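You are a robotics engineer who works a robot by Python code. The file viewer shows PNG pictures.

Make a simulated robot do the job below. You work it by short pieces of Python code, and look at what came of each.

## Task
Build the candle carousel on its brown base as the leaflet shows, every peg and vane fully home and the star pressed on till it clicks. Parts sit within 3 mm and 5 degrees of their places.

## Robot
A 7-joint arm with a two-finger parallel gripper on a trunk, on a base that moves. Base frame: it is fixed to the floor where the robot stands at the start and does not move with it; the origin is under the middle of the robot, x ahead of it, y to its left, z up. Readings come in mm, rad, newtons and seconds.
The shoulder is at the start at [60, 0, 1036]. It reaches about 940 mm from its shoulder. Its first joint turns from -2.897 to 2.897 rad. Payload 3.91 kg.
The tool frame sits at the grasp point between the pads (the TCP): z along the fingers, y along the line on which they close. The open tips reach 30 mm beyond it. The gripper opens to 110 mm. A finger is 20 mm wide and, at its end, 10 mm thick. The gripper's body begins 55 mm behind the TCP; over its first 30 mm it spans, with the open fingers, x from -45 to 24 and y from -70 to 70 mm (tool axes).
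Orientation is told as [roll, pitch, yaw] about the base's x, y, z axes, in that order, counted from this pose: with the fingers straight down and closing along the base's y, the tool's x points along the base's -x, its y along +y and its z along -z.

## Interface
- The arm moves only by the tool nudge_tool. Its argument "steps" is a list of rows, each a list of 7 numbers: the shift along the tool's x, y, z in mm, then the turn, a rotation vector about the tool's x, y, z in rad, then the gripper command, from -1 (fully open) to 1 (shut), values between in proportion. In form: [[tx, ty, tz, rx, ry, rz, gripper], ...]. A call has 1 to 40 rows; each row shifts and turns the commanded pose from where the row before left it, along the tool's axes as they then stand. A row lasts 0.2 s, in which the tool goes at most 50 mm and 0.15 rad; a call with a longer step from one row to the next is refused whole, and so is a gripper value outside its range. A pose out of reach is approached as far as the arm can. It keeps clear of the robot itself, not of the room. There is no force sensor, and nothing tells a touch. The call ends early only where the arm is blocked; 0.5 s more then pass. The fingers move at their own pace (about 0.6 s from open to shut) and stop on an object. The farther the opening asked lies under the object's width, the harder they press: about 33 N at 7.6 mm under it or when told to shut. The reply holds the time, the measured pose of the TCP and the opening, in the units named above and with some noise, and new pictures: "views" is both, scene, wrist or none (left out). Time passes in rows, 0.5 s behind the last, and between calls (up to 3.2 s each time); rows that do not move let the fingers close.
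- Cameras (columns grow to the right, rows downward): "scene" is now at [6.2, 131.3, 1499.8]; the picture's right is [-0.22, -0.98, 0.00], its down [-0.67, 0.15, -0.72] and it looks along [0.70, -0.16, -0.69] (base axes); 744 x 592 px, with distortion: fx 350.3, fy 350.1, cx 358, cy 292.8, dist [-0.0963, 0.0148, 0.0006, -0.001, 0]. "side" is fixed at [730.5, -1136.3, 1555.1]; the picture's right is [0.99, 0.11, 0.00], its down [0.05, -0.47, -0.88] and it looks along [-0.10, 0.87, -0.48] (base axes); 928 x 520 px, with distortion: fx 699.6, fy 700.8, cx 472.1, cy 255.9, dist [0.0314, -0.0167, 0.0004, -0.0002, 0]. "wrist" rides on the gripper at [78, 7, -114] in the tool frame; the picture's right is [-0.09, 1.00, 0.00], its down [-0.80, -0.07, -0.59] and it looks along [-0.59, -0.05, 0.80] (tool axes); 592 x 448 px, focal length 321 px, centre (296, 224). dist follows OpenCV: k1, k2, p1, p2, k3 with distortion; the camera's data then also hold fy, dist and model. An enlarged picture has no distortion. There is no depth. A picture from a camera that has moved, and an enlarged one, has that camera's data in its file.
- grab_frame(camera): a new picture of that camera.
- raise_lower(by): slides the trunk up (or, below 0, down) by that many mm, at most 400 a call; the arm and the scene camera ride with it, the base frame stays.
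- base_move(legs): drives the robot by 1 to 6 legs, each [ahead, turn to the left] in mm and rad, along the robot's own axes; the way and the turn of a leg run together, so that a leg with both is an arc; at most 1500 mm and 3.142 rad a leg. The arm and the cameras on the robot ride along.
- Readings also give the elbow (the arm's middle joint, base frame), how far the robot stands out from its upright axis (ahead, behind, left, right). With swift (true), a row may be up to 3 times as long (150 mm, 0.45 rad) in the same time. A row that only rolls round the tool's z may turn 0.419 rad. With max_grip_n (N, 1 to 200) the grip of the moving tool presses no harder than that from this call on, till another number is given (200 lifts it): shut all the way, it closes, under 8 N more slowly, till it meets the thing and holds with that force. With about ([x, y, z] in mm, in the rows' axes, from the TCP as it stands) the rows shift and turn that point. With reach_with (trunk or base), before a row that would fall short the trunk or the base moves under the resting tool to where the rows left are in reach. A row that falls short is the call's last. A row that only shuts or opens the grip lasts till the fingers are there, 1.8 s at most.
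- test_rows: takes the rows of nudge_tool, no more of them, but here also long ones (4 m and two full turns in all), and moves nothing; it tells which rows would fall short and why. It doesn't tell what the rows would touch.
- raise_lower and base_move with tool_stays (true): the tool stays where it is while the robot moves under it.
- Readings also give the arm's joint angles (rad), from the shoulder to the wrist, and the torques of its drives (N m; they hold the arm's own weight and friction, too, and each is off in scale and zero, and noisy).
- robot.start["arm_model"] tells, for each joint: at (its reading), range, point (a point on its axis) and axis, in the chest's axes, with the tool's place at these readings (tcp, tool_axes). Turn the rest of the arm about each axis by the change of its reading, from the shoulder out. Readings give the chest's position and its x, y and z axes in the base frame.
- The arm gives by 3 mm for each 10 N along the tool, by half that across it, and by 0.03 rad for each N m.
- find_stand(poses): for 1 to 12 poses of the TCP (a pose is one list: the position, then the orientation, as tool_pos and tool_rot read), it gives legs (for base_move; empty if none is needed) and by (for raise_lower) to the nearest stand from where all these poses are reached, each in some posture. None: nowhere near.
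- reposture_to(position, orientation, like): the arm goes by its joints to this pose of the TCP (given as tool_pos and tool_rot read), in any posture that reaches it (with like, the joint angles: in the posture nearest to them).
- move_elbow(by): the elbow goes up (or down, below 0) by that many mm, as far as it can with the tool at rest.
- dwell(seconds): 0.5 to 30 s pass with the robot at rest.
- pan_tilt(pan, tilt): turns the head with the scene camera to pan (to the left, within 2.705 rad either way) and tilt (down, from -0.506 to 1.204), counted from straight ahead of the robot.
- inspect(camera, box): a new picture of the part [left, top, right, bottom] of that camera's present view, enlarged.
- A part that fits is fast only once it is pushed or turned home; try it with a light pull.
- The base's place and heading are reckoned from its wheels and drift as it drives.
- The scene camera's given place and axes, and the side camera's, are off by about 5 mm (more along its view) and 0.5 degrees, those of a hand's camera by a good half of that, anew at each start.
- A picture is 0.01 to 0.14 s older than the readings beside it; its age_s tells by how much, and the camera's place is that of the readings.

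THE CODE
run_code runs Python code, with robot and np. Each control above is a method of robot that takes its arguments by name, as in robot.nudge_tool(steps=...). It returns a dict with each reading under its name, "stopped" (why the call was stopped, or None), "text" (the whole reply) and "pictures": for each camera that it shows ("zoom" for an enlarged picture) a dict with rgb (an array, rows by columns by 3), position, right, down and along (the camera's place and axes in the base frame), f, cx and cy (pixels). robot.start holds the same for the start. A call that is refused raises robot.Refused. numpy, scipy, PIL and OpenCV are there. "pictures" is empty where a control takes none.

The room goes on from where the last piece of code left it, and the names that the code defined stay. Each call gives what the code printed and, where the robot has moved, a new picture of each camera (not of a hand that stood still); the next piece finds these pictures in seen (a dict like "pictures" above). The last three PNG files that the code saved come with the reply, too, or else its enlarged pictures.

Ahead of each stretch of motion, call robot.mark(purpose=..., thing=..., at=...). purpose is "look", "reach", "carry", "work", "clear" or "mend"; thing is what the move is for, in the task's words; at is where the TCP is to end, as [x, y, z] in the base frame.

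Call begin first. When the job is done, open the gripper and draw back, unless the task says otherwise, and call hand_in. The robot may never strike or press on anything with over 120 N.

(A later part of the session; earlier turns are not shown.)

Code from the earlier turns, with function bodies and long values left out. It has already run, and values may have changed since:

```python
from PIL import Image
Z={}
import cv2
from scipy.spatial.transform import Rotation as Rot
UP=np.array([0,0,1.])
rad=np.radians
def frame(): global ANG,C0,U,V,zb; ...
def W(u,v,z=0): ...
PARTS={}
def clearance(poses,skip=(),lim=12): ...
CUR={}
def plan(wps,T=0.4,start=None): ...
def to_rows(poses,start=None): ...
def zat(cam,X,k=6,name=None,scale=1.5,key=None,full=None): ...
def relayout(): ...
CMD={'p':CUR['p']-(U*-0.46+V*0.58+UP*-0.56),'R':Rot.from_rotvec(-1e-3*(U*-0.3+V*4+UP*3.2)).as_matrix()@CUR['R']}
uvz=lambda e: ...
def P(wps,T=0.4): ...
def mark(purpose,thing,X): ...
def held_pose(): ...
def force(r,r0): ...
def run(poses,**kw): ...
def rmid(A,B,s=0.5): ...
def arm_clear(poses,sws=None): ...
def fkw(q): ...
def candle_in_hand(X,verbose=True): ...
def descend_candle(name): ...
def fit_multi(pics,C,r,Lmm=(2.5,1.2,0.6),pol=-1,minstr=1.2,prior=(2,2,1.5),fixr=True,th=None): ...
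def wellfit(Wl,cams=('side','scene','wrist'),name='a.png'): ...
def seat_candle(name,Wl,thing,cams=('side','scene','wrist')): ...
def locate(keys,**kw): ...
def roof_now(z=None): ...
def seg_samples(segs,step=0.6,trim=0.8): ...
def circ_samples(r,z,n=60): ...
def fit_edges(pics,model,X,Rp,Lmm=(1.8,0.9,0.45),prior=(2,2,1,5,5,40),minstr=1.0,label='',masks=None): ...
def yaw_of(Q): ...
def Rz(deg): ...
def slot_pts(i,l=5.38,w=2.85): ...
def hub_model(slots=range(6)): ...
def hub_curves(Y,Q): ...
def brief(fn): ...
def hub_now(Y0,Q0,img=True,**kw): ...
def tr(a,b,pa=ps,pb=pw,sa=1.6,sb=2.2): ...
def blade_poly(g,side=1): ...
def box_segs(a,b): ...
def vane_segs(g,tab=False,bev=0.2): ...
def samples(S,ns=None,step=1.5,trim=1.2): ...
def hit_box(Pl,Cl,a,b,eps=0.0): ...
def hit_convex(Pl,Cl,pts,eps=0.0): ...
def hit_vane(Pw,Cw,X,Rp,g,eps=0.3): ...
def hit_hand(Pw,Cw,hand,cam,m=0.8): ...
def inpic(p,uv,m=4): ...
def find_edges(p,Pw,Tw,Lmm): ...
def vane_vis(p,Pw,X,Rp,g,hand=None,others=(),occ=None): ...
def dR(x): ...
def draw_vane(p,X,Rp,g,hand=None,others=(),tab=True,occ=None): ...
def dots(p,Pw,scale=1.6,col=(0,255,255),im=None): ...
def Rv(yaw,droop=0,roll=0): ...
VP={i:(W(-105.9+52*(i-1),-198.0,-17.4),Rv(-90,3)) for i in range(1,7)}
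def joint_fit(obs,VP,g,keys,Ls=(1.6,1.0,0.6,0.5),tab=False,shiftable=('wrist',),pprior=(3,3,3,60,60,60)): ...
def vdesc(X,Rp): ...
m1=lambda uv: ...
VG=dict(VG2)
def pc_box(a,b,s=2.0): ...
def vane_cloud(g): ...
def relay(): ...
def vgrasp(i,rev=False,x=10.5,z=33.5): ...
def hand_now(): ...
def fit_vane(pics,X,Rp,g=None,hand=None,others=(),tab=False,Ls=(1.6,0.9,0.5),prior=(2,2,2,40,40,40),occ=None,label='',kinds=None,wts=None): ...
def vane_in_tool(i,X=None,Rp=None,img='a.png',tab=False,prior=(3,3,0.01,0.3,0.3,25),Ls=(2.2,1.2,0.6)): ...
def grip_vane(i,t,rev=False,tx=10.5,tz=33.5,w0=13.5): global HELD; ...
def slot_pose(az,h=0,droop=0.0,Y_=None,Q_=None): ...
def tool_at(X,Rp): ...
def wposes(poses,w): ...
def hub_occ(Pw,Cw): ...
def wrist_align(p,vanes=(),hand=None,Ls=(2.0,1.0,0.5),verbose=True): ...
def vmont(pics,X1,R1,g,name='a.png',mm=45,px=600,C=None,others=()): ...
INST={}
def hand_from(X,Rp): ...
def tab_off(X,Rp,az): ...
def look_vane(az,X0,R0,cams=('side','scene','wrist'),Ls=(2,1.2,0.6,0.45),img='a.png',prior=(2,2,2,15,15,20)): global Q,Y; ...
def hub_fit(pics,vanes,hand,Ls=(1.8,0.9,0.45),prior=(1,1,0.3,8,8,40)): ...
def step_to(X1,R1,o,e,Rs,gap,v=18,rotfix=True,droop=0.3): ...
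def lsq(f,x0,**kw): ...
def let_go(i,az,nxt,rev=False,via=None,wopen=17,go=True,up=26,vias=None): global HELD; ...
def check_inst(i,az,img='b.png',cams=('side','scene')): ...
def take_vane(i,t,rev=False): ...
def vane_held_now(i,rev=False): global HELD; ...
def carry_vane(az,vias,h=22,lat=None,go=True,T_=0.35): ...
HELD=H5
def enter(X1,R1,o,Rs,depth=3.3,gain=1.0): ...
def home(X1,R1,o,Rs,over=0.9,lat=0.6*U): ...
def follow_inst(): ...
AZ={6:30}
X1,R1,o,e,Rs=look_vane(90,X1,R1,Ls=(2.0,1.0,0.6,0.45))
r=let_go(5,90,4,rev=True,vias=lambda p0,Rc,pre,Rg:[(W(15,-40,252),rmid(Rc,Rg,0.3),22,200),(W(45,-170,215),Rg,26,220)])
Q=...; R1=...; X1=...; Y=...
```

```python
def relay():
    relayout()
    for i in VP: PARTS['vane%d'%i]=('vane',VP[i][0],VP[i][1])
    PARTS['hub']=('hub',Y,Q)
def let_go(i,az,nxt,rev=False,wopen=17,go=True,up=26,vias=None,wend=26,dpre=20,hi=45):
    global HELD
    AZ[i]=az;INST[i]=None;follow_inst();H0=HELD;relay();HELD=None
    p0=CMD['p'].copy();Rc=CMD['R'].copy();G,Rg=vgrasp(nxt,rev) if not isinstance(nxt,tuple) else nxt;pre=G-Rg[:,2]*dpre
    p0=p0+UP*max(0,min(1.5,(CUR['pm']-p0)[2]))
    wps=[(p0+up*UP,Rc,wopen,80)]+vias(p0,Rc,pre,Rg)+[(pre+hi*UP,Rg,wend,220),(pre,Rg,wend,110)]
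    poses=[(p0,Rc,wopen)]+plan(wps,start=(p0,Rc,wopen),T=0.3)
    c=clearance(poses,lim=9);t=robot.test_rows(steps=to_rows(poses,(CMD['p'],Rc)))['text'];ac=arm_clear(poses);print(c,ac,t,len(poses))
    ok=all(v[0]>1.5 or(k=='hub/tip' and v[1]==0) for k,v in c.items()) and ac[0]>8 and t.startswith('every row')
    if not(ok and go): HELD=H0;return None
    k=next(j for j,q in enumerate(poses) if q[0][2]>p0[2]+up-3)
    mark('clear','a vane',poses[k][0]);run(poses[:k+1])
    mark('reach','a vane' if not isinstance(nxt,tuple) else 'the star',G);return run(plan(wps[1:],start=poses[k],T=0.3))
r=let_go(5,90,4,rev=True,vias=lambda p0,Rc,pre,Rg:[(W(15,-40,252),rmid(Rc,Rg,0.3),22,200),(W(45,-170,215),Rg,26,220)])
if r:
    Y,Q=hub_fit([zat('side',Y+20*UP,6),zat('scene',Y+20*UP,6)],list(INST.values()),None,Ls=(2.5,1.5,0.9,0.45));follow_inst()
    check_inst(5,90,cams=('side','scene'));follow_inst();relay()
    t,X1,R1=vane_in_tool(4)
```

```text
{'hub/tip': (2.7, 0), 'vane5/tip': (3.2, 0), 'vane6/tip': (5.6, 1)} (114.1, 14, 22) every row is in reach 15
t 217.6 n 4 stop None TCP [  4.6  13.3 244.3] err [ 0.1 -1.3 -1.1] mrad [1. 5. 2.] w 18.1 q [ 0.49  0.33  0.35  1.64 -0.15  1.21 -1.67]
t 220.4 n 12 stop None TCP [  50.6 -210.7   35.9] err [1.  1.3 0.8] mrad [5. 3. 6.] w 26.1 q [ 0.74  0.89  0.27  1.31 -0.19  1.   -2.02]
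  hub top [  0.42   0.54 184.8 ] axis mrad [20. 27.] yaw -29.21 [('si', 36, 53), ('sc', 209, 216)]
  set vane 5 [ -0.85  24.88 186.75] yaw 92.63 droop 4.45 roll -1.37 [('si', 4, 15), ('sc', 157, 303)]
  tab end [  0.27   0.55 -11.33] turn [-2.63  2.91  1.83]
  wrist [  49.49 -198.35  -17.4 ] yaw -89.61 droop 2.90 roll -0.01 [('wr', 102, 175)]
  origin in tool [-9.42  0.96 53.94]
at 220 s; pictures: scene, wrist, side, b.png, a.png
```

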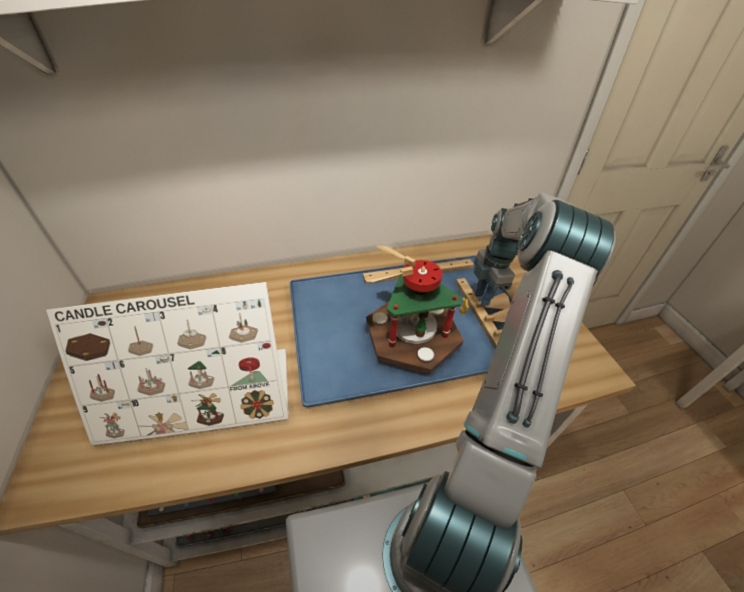

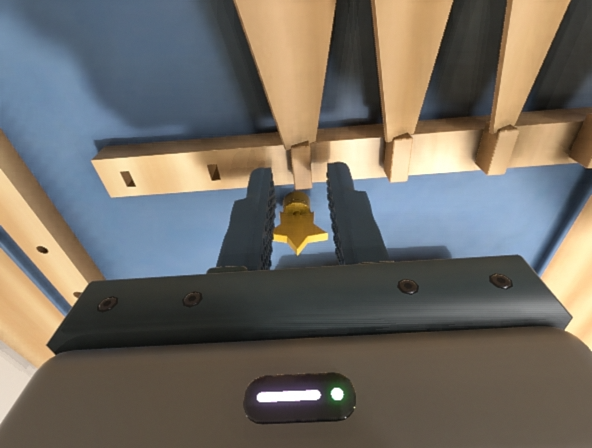

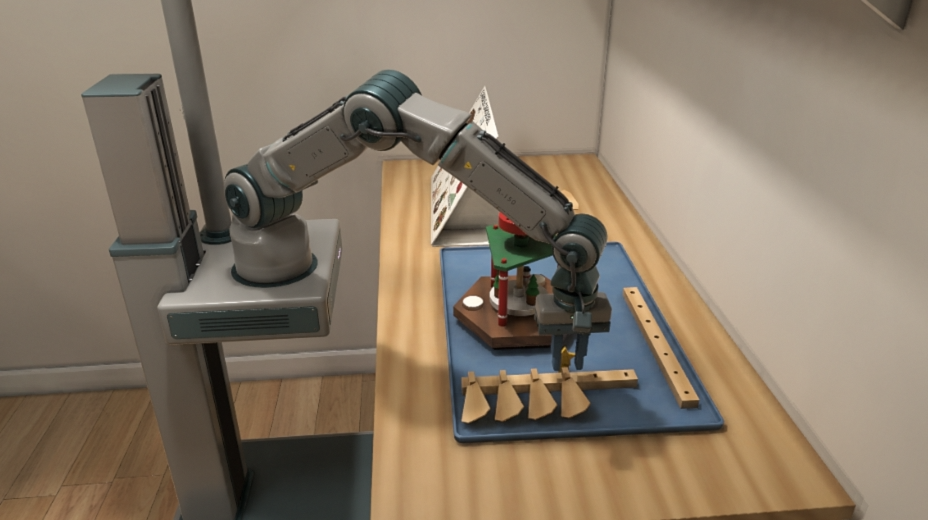

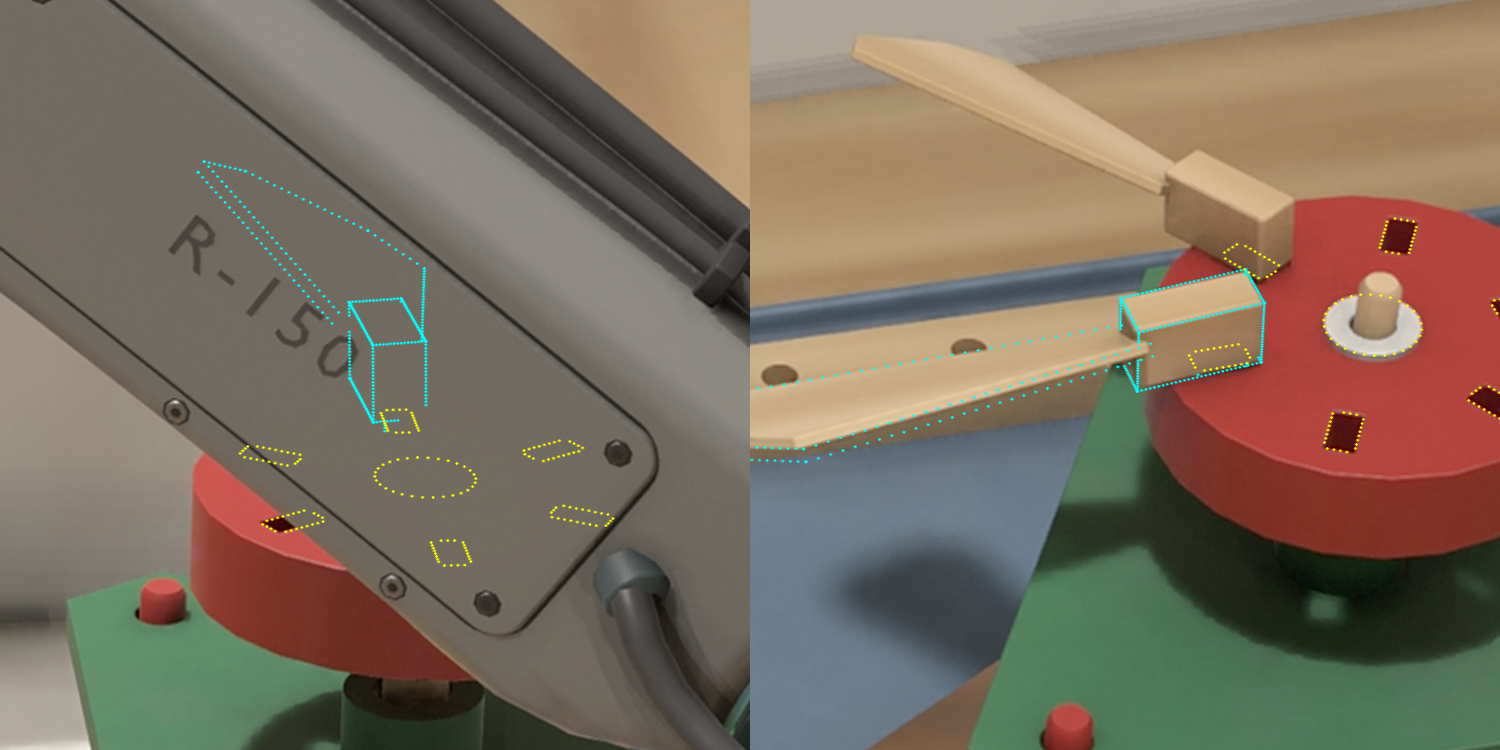

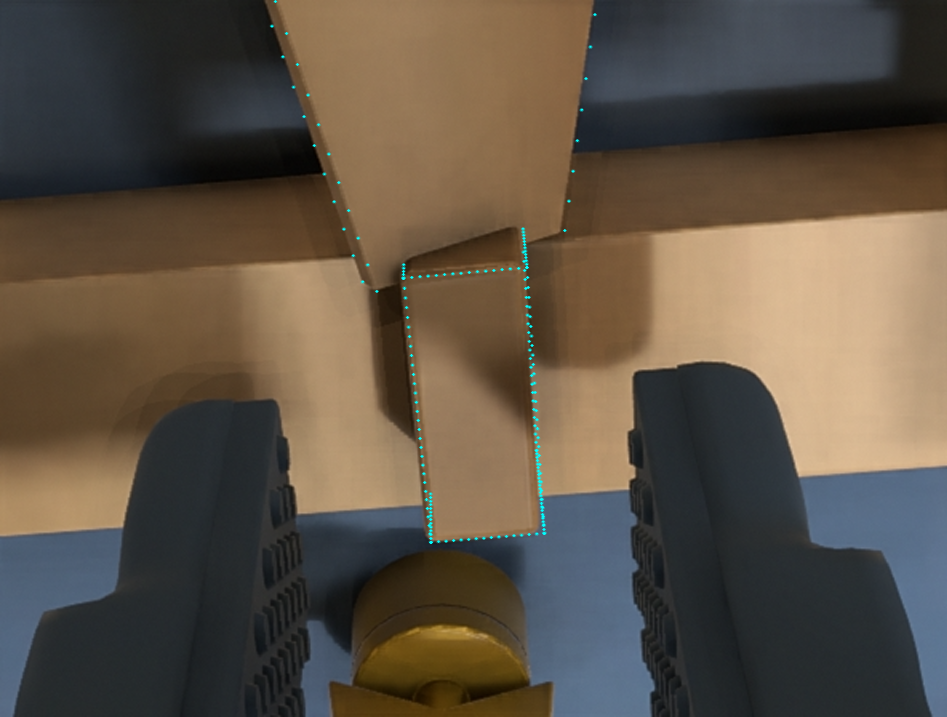

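```python
Z['w7_star']=zat('wrist',W(56.8,-167,-8),4);Z['s7_star']=zat('scene',W(56.8,-167,-8),6)
def take_vane(i,t,rev=False):
    global HELD
    tx=-10.5 if rev else 10.5
    d=CMD['R']@(t-np.array([tx,0,33.8]))+(CUR['p']-CMD['p']);assert np.linalg.norm(d-CMD['R'][:,2]*20)<5
    r=run(P([(CMD['p']+d,None,17,45)],T=0.25))
    t,X1,R1=vane_in_tool(i,img=None)
    assert abs(t[1])<2.5 and abs(t[0]-tx)<1.9 and 32<t[2]<35.6,t
    r0=CUR['r'];p1=CMD['p']+CMD['R'][:,1]*t[1]*0.8
    r=run([(p1,CMD['R'],13.5),(p1,CMD['R'],0)]);print('  F',force(r,r0))
    HELD=('vane%d'%i,np.array([t[0],0,t[2]]),np.diag([1.,-1,-1]) if rev else np.diag([-1.,1,-1]))
    p=zat('wrist',VP[i][0],4);Image.fromarray(np.hstack([cv2.resize(p['rgb'],(793,600)),cv2.resize(zat('side',VP[i][0],6)['rgb'],(1071,600))])).save('a.png')
    return r
r=take_vane(4,t,True)
```

```text
t 221.5 n 4 stop None TCP [  49.5 -210.2   15.9] err [-0.3  1.1  0.2] mrad [4. 3. 7.] w 18.0 q [ 0.74  0.92  0.27  1.32 -0.2   0.96 -2.02]
  wrist [  49.74 -197.72  -17.4 ] yaw -89.73 droop 2.90 roll -0.00 [('wr', 120, 171)]
  origin in tool [-10.63  -0.33  33.9 ]
t 222.5 n 2 stop None TCP [  49.7 -210.2   15.8] err [-0.4  1.1  0. ] mrad [4. 3. 7.] w 8.6 q [ 0.74  0.92  0.27  1.32 -0.2   0.97 -2.02]
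  F [-0.4  0.4  0.4]
at 223 s; pictures: scene, wrist, side, n.png, a.png
```

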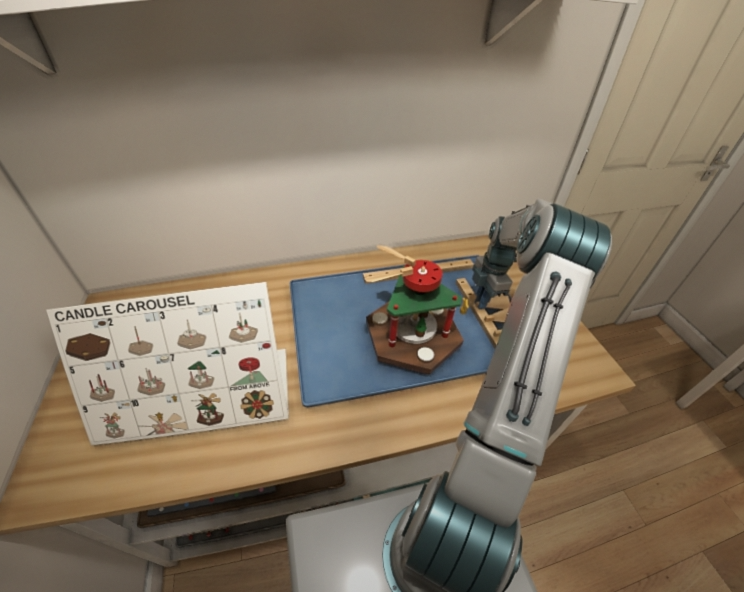

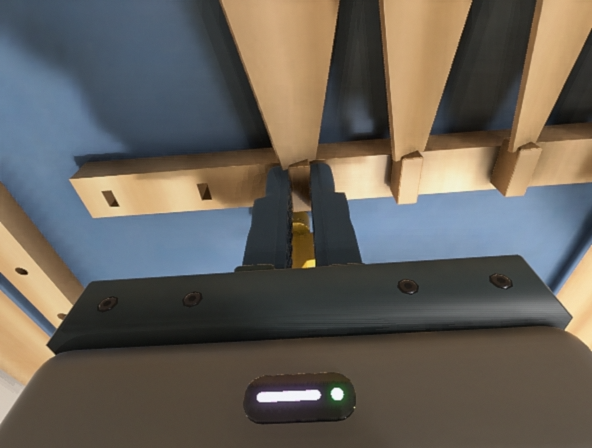

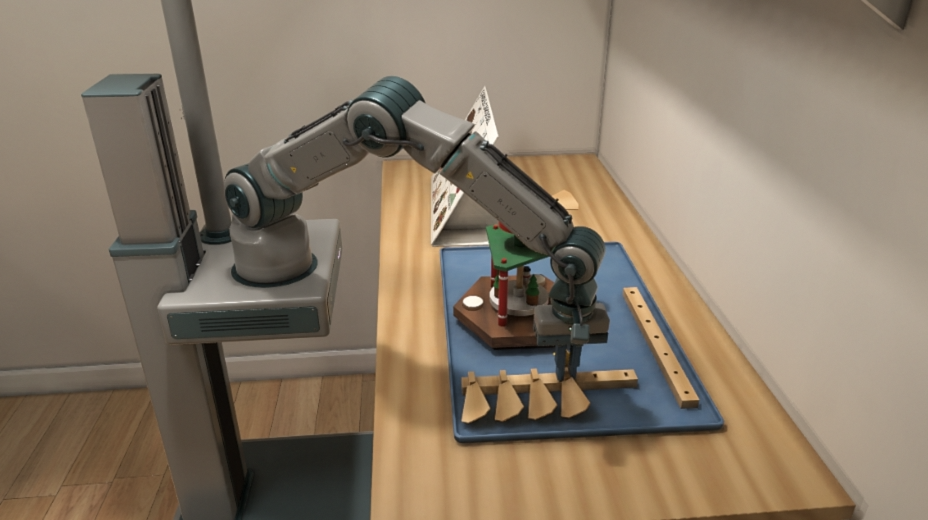

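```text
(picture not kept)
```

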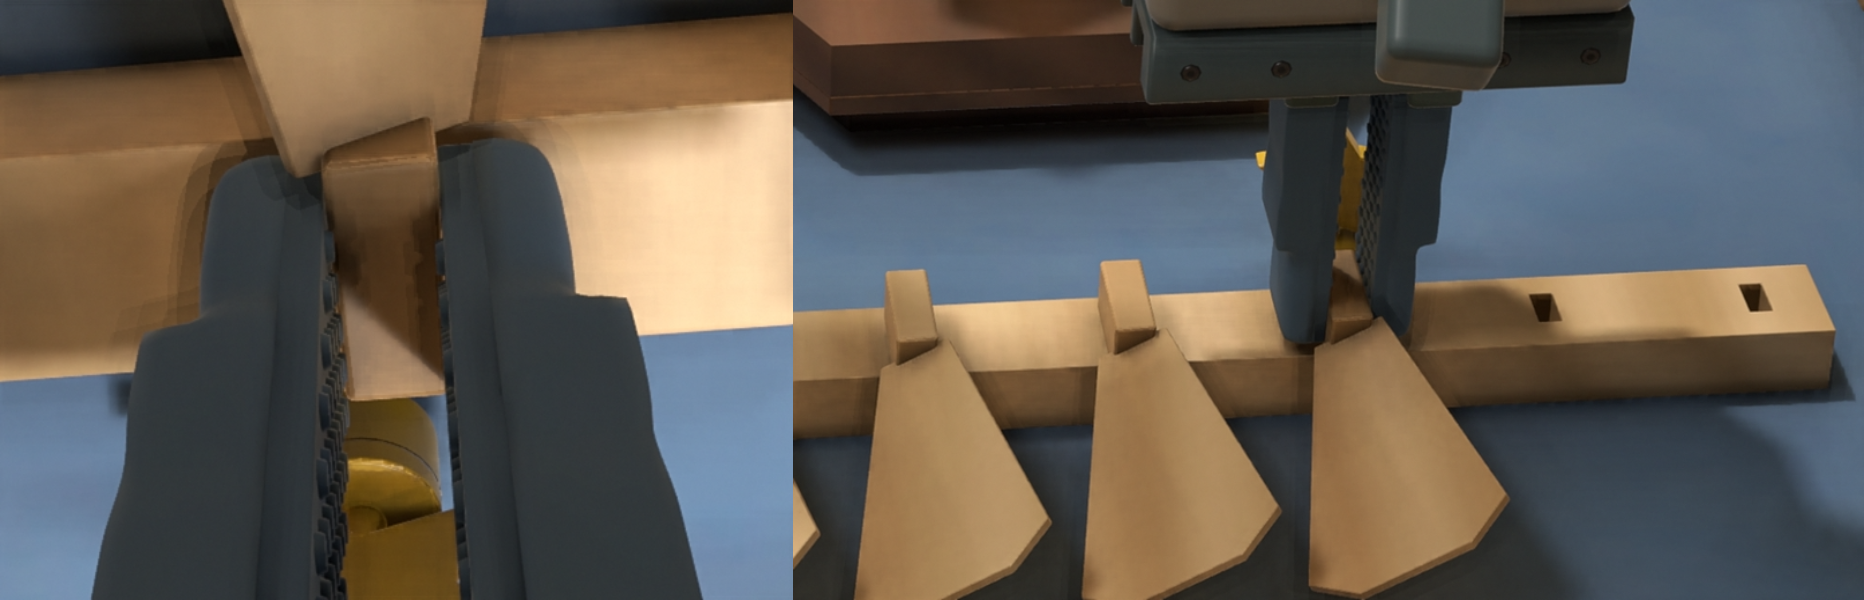

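```python
r=carry_vane(150,lambda p0,Rc,pt,Rtt:[(p0+75*UP,Rc,0,160),(W(20,-150,225),rmid(Rc,Rtt,0.35),0,220),(W(-25,-10,268),rmid(Rc,Rtt,0.9),0,220),(pt+15*UP,Rtt,0,130)],h=20)
if r:
    X1,R1,o,e,Rs=look_vane(150,*held_pose(),Ls=(2.5,1.3,0.7,0.45))
```

```text
{'tray/held': (5.9, 0), 'vrack/tip': (5.9, 0), 'vrack/held': (0.5, 0), 'vane3/held': (7.9, 2), 'hub/held': (6.4, 21), 'vane5/tip': (11.5, 21)} (108.0, 0, 18) every row is in reach 22
t 227.4 n 22 stop None TCP [-30.   17.6 238.2] err [-1.9 -1.  -0.6] mrad [ 4.  2. -1.] w 8.6 q [ 0.22  0.23 -0.01  1.77 -0.03  1.15  0.31]
  hub top [  0.2    0.66 184.85] axis mrad [17. 31.] yaw -29.27 [('si', 201, 231), ('sc', 95, 109)]
  wrist cam shift [ 2.71 -0.53  0.08] 26 27
  vane [-19.35  11.28 205.08] yaw 151.48 droop -0.67 roll 2.40 [('si', 173, 214), ('sc', 49, 125), ('wr', 32, 84)]
  vane [-19.44  11.27 205.02] yaw 151.15 droop -0.55 roll 2.36 [('si', 173, 215), ('sc', 115, 192), ('wr', 31, 66)]
  tab end from slot (out, left, up) [-0.88  1.19  6.61] turn deg [ 0.36 -0.55  0.44]
at 227 s; pictures: scene, wrist, side, a.png
```

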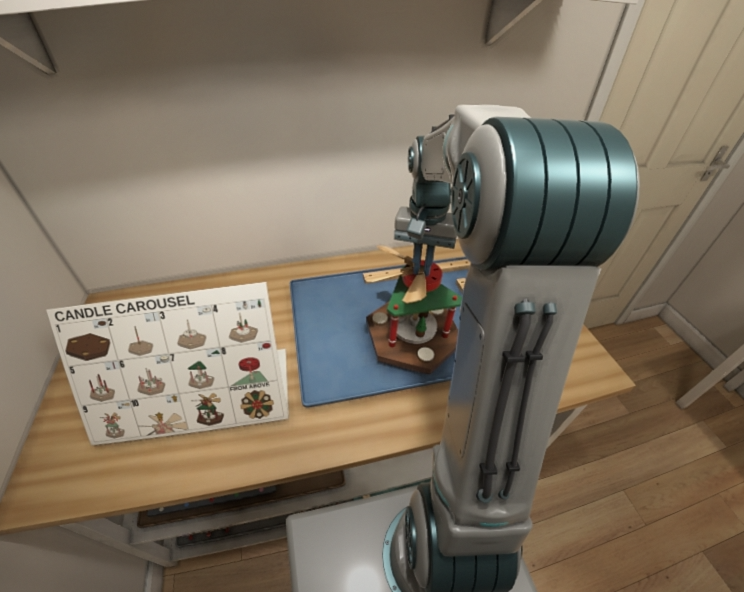

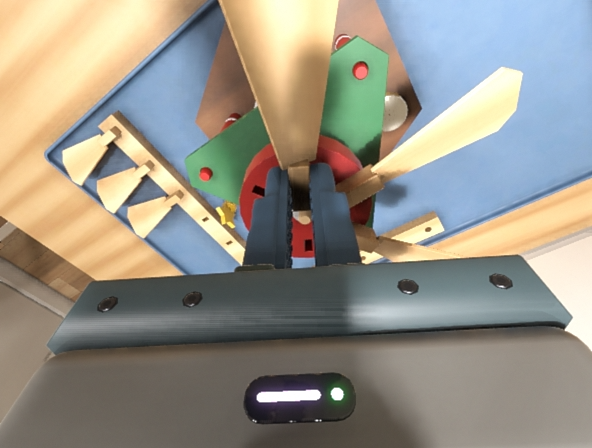

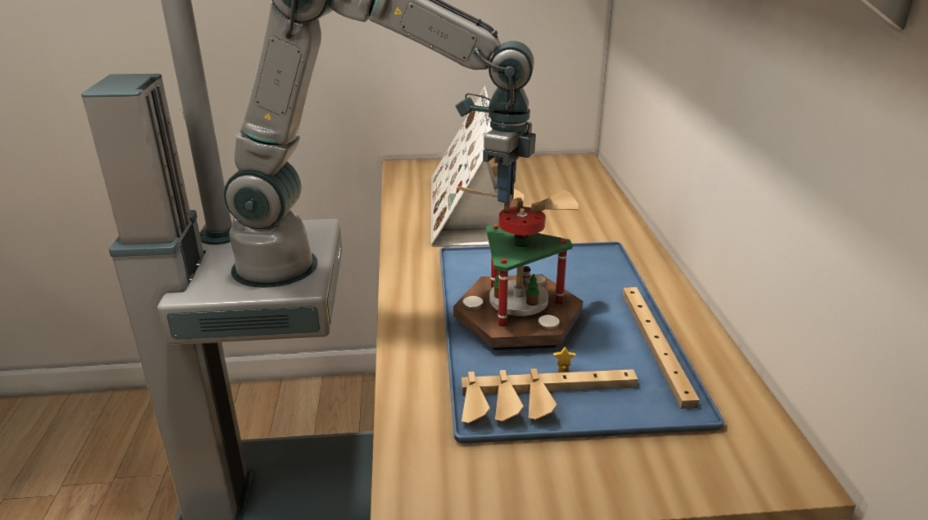

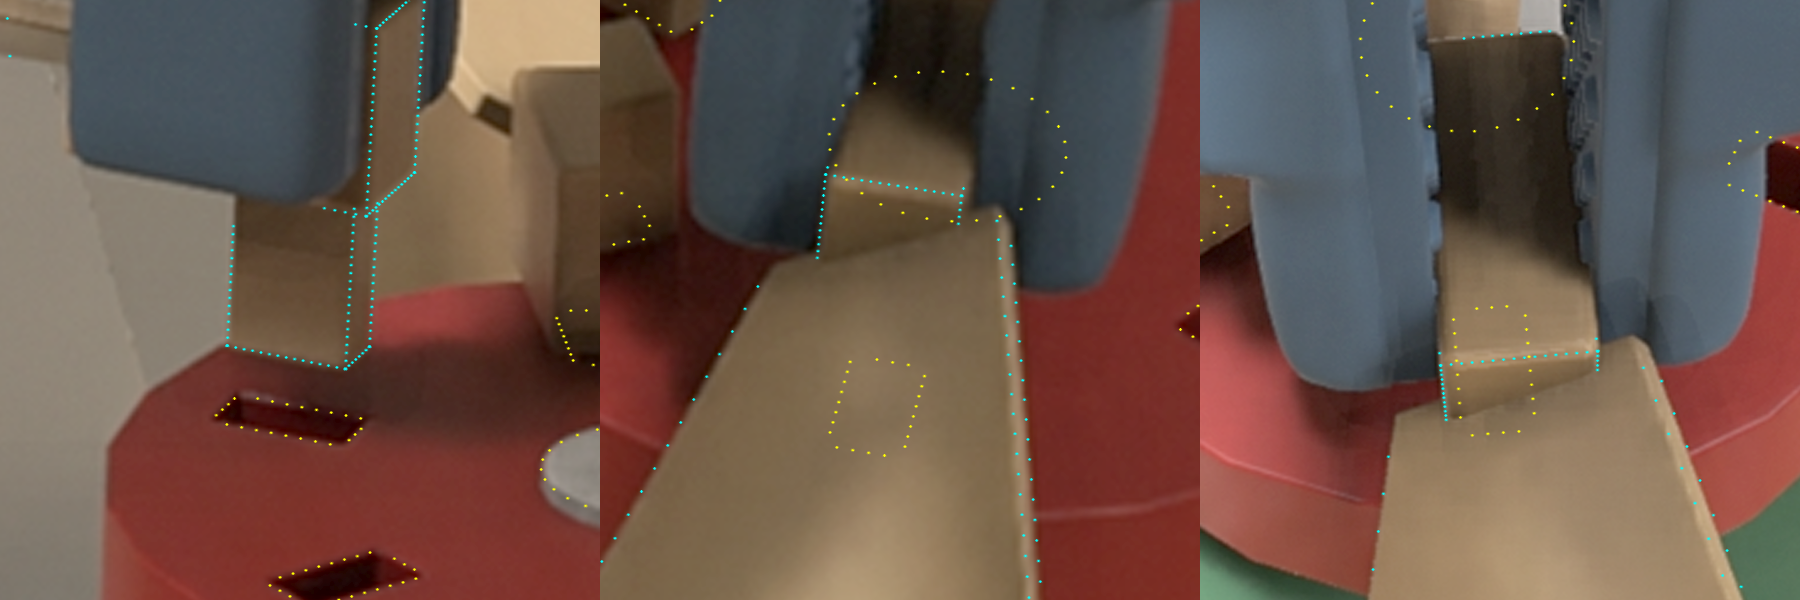

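```python
X1,R1,o,e,Rs=look_vane(150,X1,R1,cams=('side','scene'),Ls=(1.6,1.1,0.7,0.45))
vmont(Z['last'],X1,R1,VG,'b.png',mm=130,px=800,C=X1+40*R1[:,0])
```

```text
hub top [  0.2    0.7  184.84] axis mrad [17. 31.] yaw -29.19 [('si', 203, 232), ('sc', 91, 97)]
  vane [-19.49  11.4  205.02] yaw 151.28 droop -0.60 roll 2.41 [('si', 155, 179), ('sc', 60, 130)]
  vane [-19.52  11.25 205.  ] yaw 151.00 droop -0.51 roll 2.44 [('si', 172, 215), ('sc', 124, 191)]
  tab end from slot (out, left, up) [-0.85  1.24  6.6 ] turn deg [ 0.42 -0.5   0.21]
at 227 s; pictures: a.png, b.png
```

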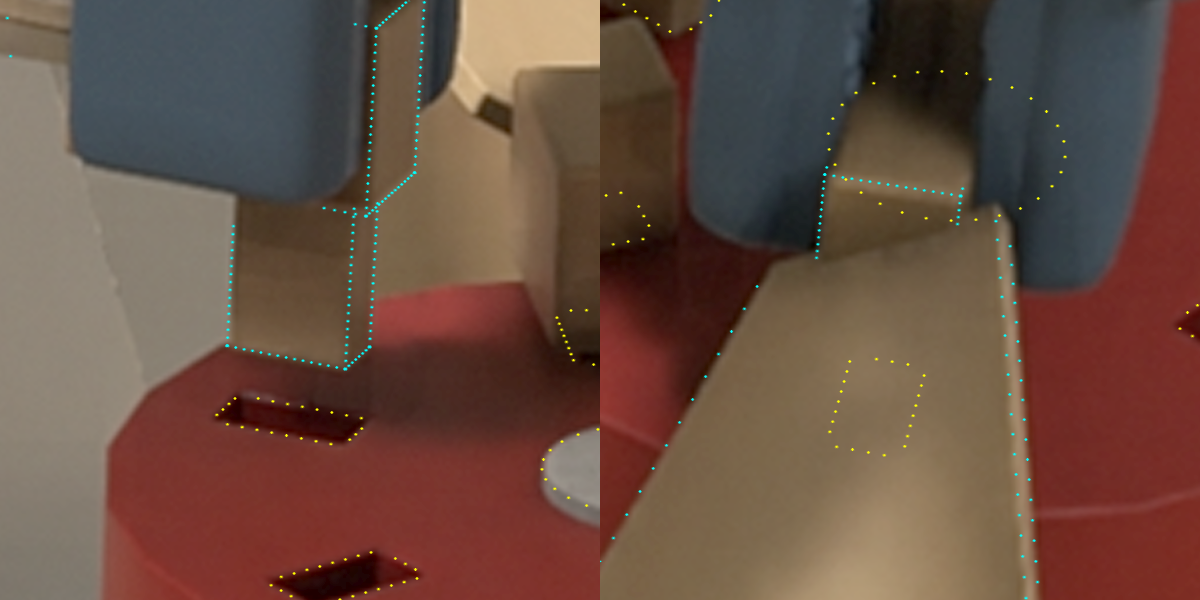

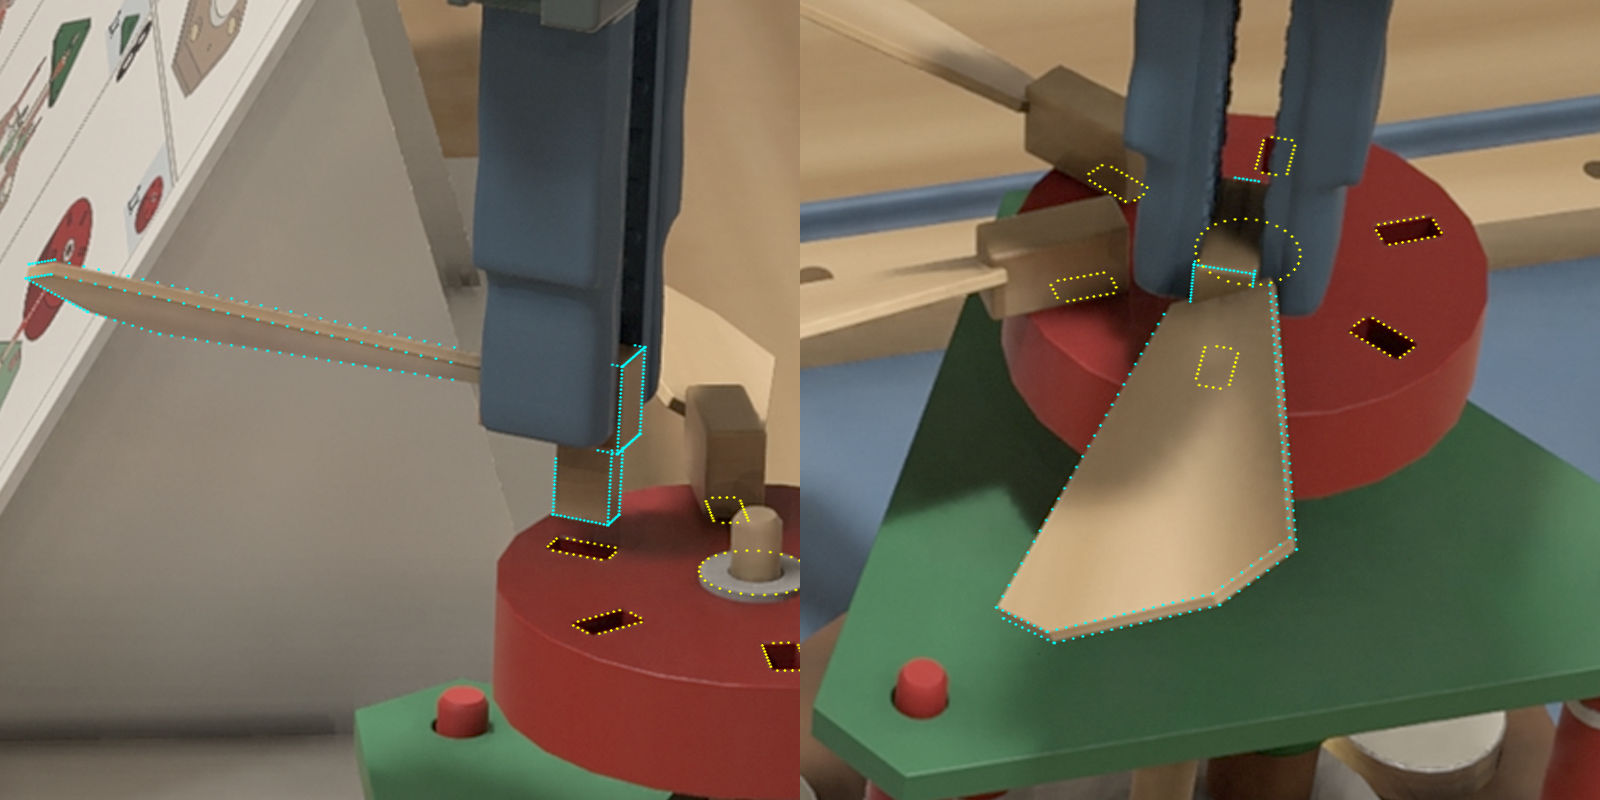

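```python
def step_to(X1,R1,o,e,Rs,gap,v=18,rotfix=True,droop=0.3,comp=0.0):
    d=-Rs@np.array([o[0],o[1],o[2]-gap]);tb=X1+R1@np.array([6.7,0,-VG['tl']])
    e2=np.radians(e-np.array([0,droop,0]));e2=np.where(abs(e2)>rad(0.6),e2,0) if rotfix else np.zeros(3)
    Qc=Rot.from_rotvec(-Rs@e2).as_matrix();pt=hand_from(X1,R1)[0]
    er=pt-CMD['p'];er[2]=0;print('  tracking',uvz(er).round(2))
    p1=CMD['p']+d+(Qc-np.eye(3))@(pt-tb)+comp*(CUR['pm']-CMD['p'])*[1,1,0]
    r=run(P([(p1,Qc@CMD['R'],0,v)],T=0.2))
    return tb+d+Qc@(X1-tb),Qc@R1
X1,R1=step_to(X1,R1,o,e+np.array([0.4,0,0]),Rs,1.5,droop=0.7,comp=0.3,v=14)
X1,R1,o,e,Rs=look_vane(150,X1,R1,cams=('side','scene'))
```

```text
tracking [ 0.3  -1.06  0.  ]
t 228.3 n 3 stop None TCP [-30.8  19.6 234. ] err [-1.2  0.1  0.7] mrad [ 5.  2. -0.] w 8.6 q [ 0.22  0.22 -0.01  1.8  -0.02  1.11  0.3 ]
  hub top [  0.2    0.64 184.9 ] axis mrad [17. 28.] yaw -29.21 [('si', 194, 212), ('sc', 92, 92)]
  vane [-20.8   13.7  200.72] yaw 151.64 droop 0.21 roll 1.49 [('si', 137, 169), ('sc', 40, 133)]
  vane [-20.85  13.62 200.74] yaw 151.29 droop 0.41 roll 1.41 [('si', 161, 213), ('sc', 93, 191)]
  tab end from slot (out, left, up) [ 1.28 -0.59  2.19] turn deg [-0.47  0.48  0.49]
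at 228 s; pictures: scene, wrist, side, a.png
```

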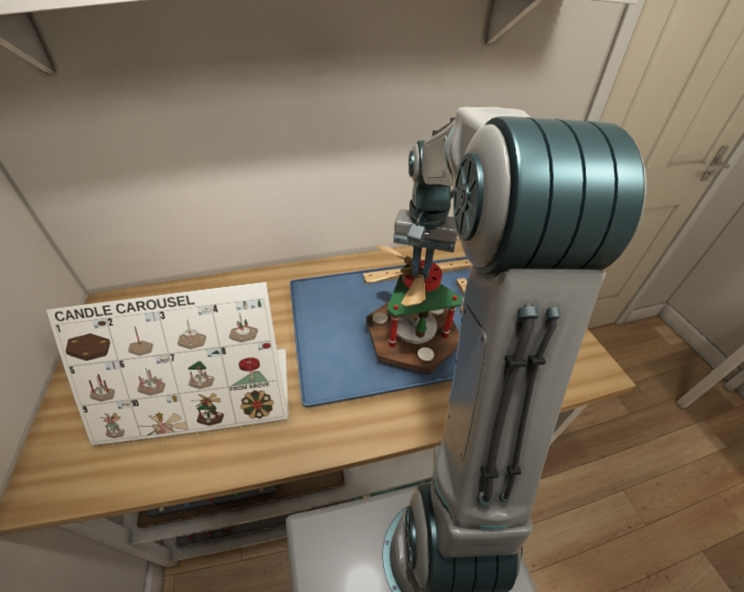

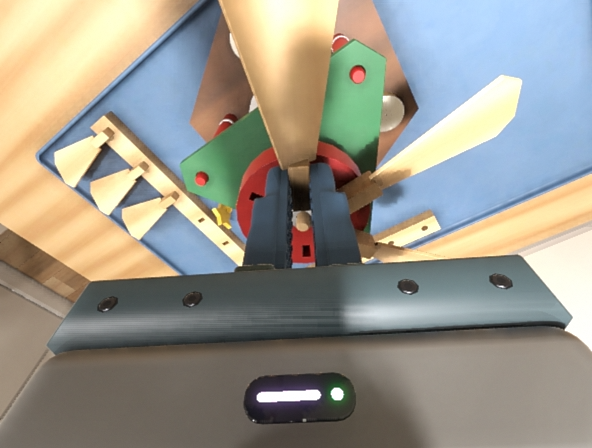

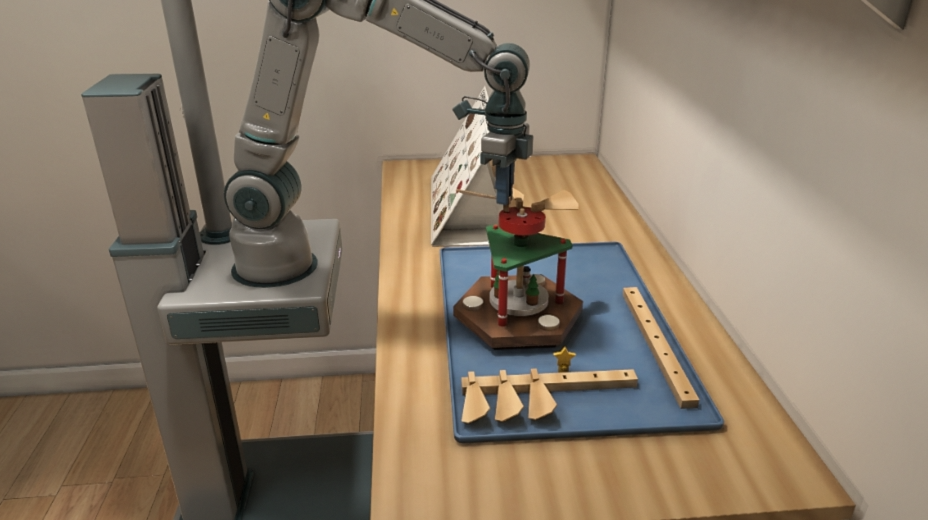

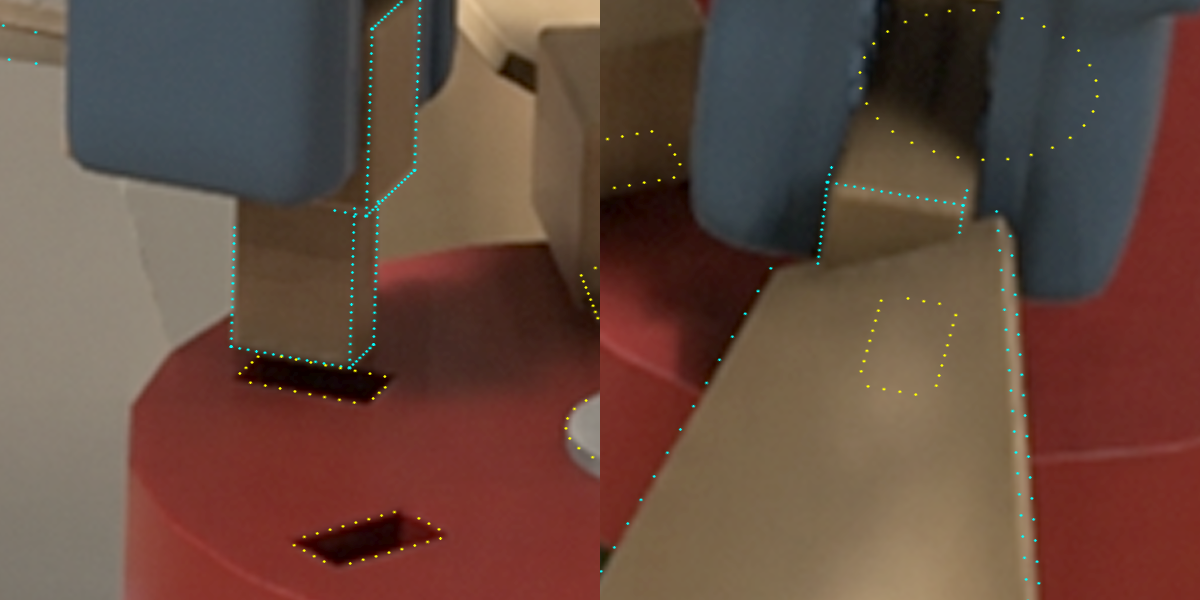

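```python
X1,R1=step_to(X1,R1,o+np.array([0,0.15,0]),e,Rs,0.9,v=7,rotfix=False)
X1,R1,o,e,Rs=look_vane(150,X1,R1,cams=('side','scene'))
```

```text
tracking [0.16 0.06 0.  ]
t 229.1 n 3 stop None TCP [-29.8  18.6 232.5] err [-0.9  0.3  0.3] mrad [4. 2. 0.] w 8.6 q [ 0.22  0.22 -0.01  1.8  -0.02  1.11  0.3 ]
  hub top [  0.2    0.63 184.89] axis mrad [17. 30.] yaw -29.18 [('si', 191, 211), ('sc', 92, 92)]
  vane [-20.13  12.48 199.53] yaw 151.65 droop 0.27 roll 1.55 [('si', 143, 179), ('sc', 38, 131)]
  vane [-20.21  12.32 199.57] yaw 151.20 droop 0.49 roll 1.51 [('si', 164, 212), ('sc', 100, 188)]
  tab end from slot (out, left, up) [0.08 0.18 1.  ] turn deg [-0.46  0.53  0.36]
at 229 s; pictures: scene, wrist, side, a.png
```

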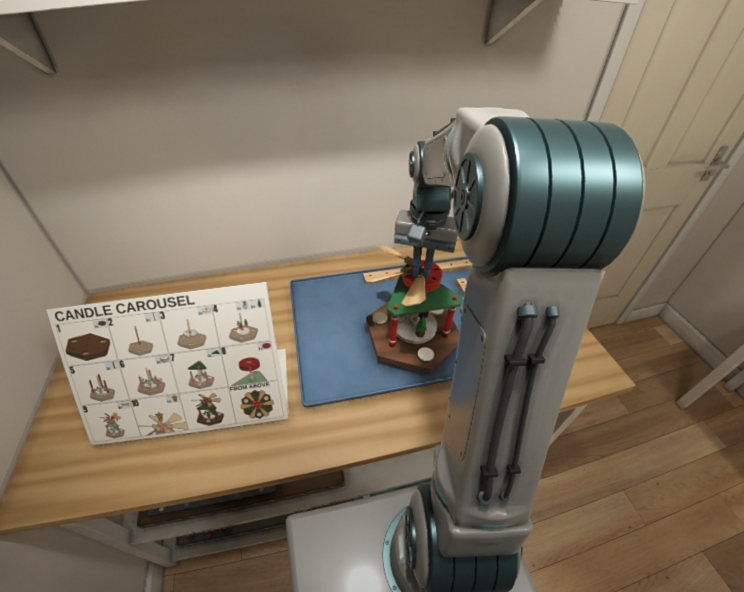

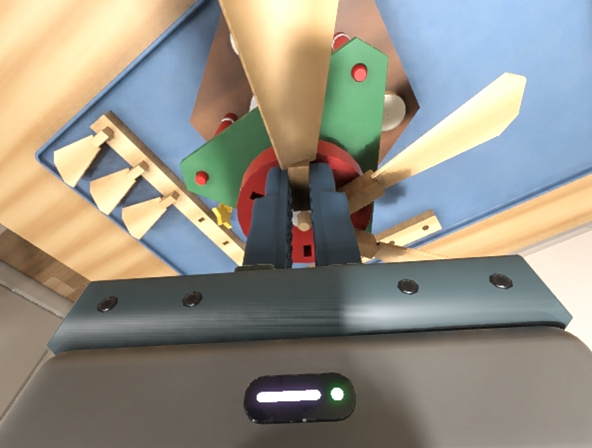

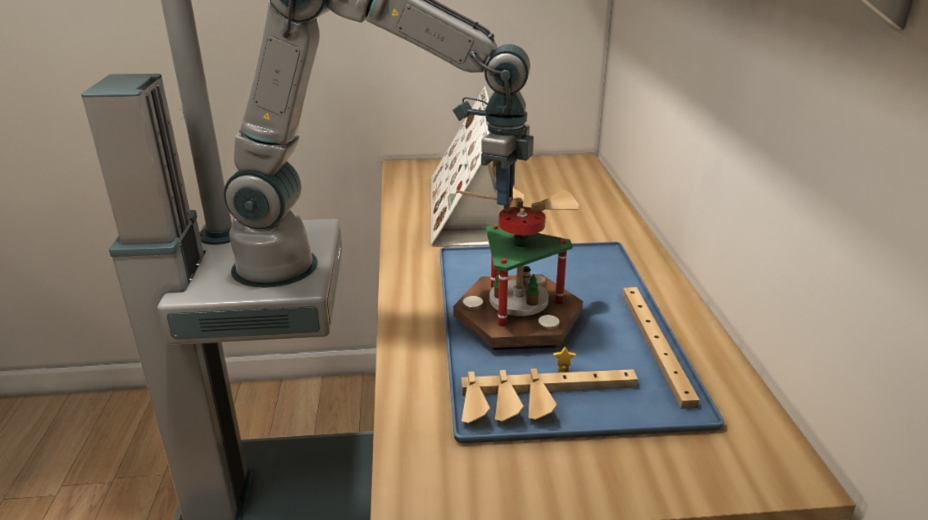

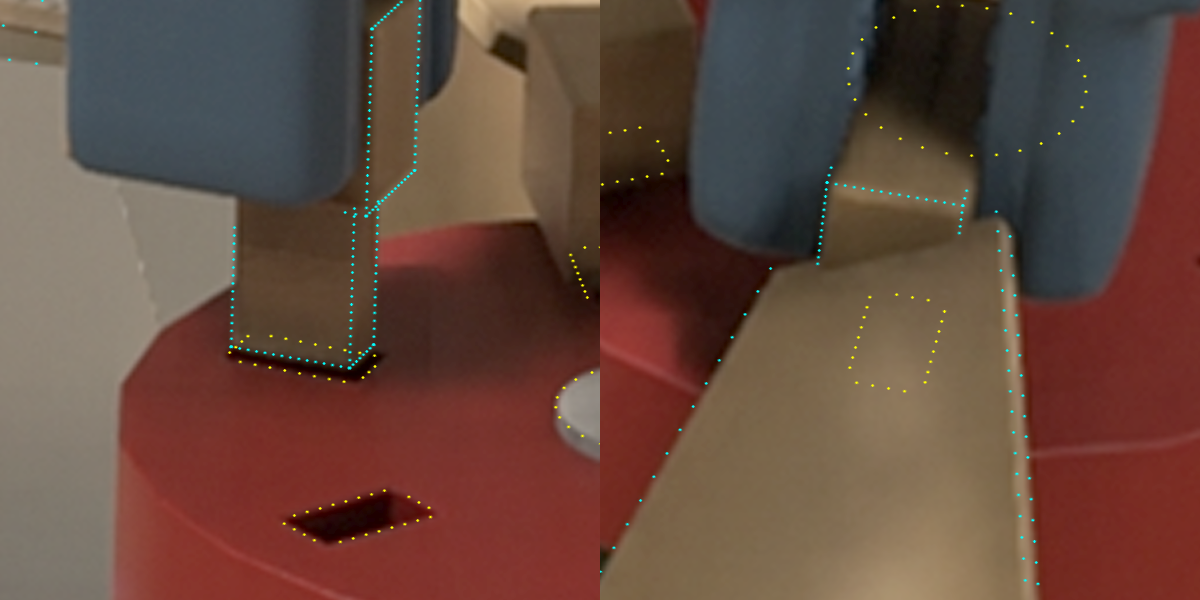

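```python
X1,R1=enter(X1,R1,o+np.array([0,0.1,0]),Rs,depth=3.5)
X1,R1,o,e,Rs=look_vane(150,X1,R1,cams=('side','scene'),Ls=(2.2,1.2,0.6,0.45))
```

```text
t 230.0 n 3 stop None TCP [-29.8  18.5 227.6] err [-1.2 -0.1 -0.4] mrad [ 4.  3. -0.] w 8.6 q [ 0.22  0.23 -0.01  1.81 -0.02  1.1   0.3 ]
  F [-0.6  0.2  1. ]
  hub top [  0.2    0.67 184.83] axis mrad [17. 32.] yaw -29.16 [('si', 180, 209), ('sc', 91, 92)]
  vane [-19.85  12.69 194.6 ] yaw 151.67 droop 0.31 roll 1.54 [('si', 113, 154), ('sc', 47, 130)]
  vane [-19.99  12.47 194.54] yaw 151.14 droop 0.47 roll 1.50 [('si', 133, 189), ('sc', 113, 189)]
  tab end from slot (out, left, up) [-0.06 -0.22 -3.91] turn deg [-0.55  0.44  0.29]
at 230 s; pictures: scene, wrist, side, a.png
```

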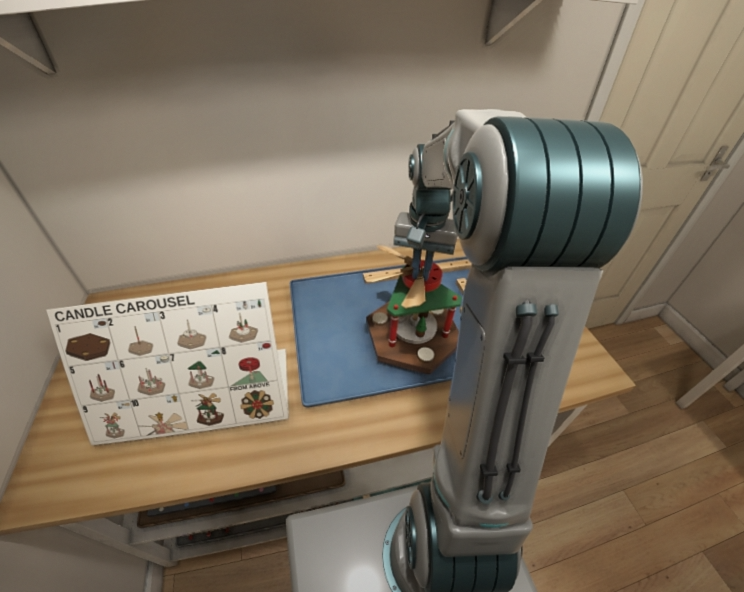

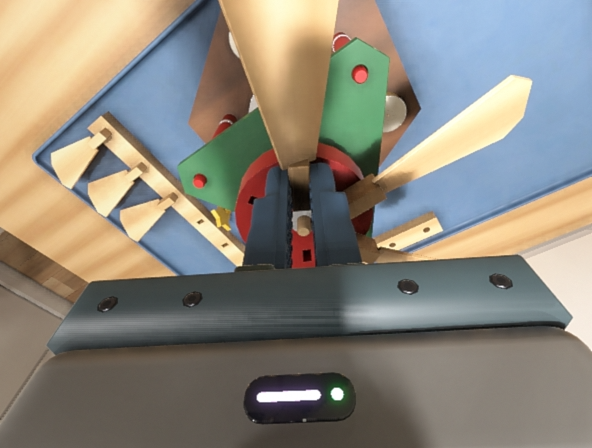

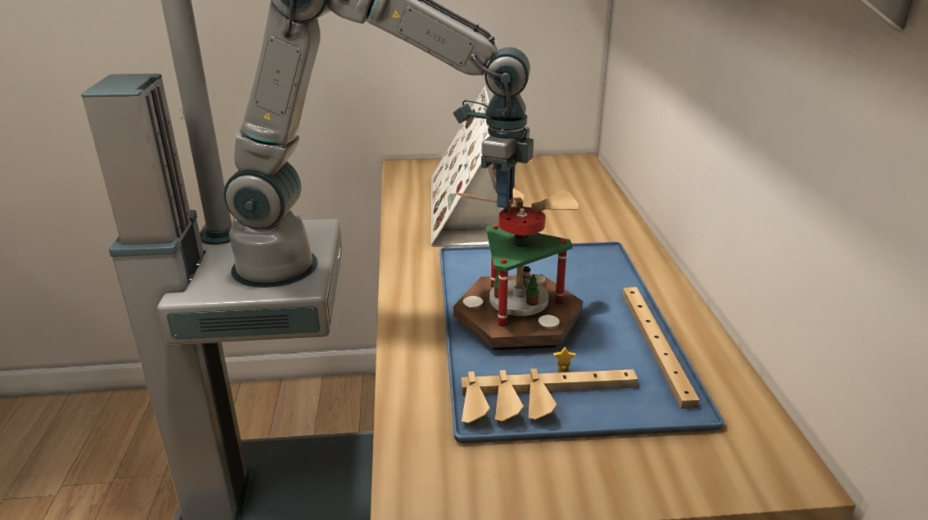

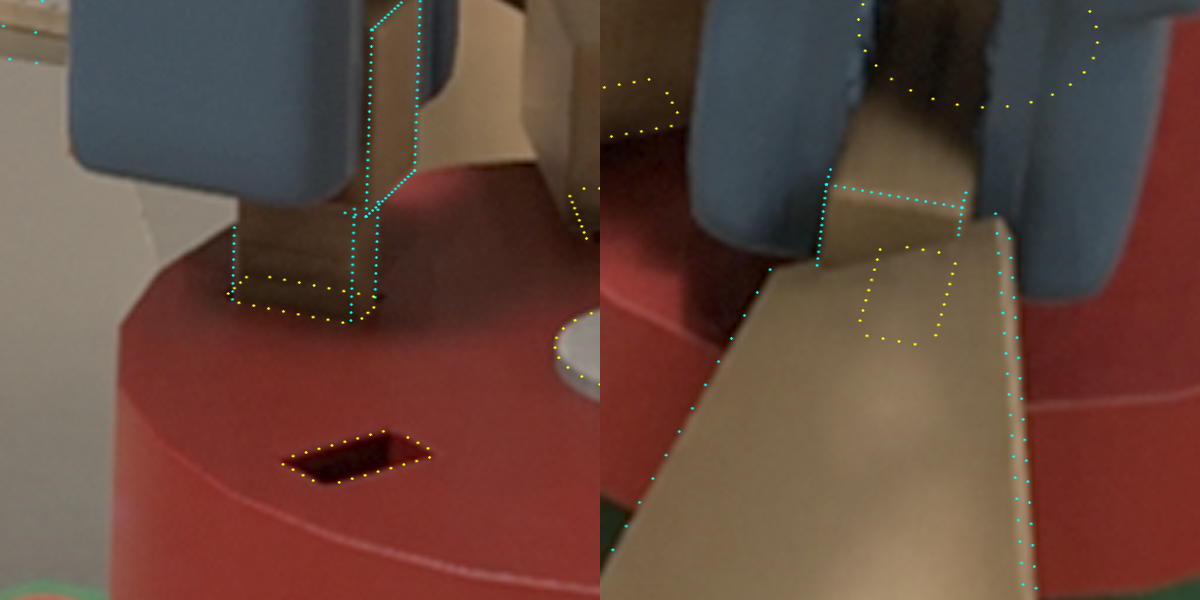

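```python
X1,R1=home(X1,R1,o,Rs,over=1.3,lat=0.5*U)
X1,R1,o,e,Rs=look_vane(150,X1-0.4*UP,R1,cams=('side','scene'),Ls=(1.6,1.0,0.6,0.45))
vmont(Z['last'],X1,R1,VG,'b.png',mm=130,px=800,C=Y+25*UP)
```

```text
t 231.0 n 4 stop None TCP [-29.2  17.6 217.1] err [-1.  -1.5  0.4] mrad [4. 2. 0.] w 8.6 q [ 0.22  0.24 -0.01  1.83 -0.02  1.07  0.3 ]
  F [ 0.2  0.3 -3.5]
  hub top [  0.39   0.21 184.86] axis mrad [-6. 29.] yaw -28.94 [('si', 125, 133), ('sc', 47, 48)]
  vane [-19.54  11.48 184.44] yaw 151.62 droop 0.40 roll 1.51 [('si', 126, 153), ('sc', 57, 158)]
  vane [-19.74  11.21 184.49] yaw 151.04 droop 0.63 roll 1.52 [('si', 113, 150), ('sc', 116, 190)]
  tab end from slot (out, left, up) [ -0.27   0.17 -13.47] turn deg [ 0.26 -0.48 -0.01]
at 231 s; pictures: scene, wrist, side, a.png, b.png
```

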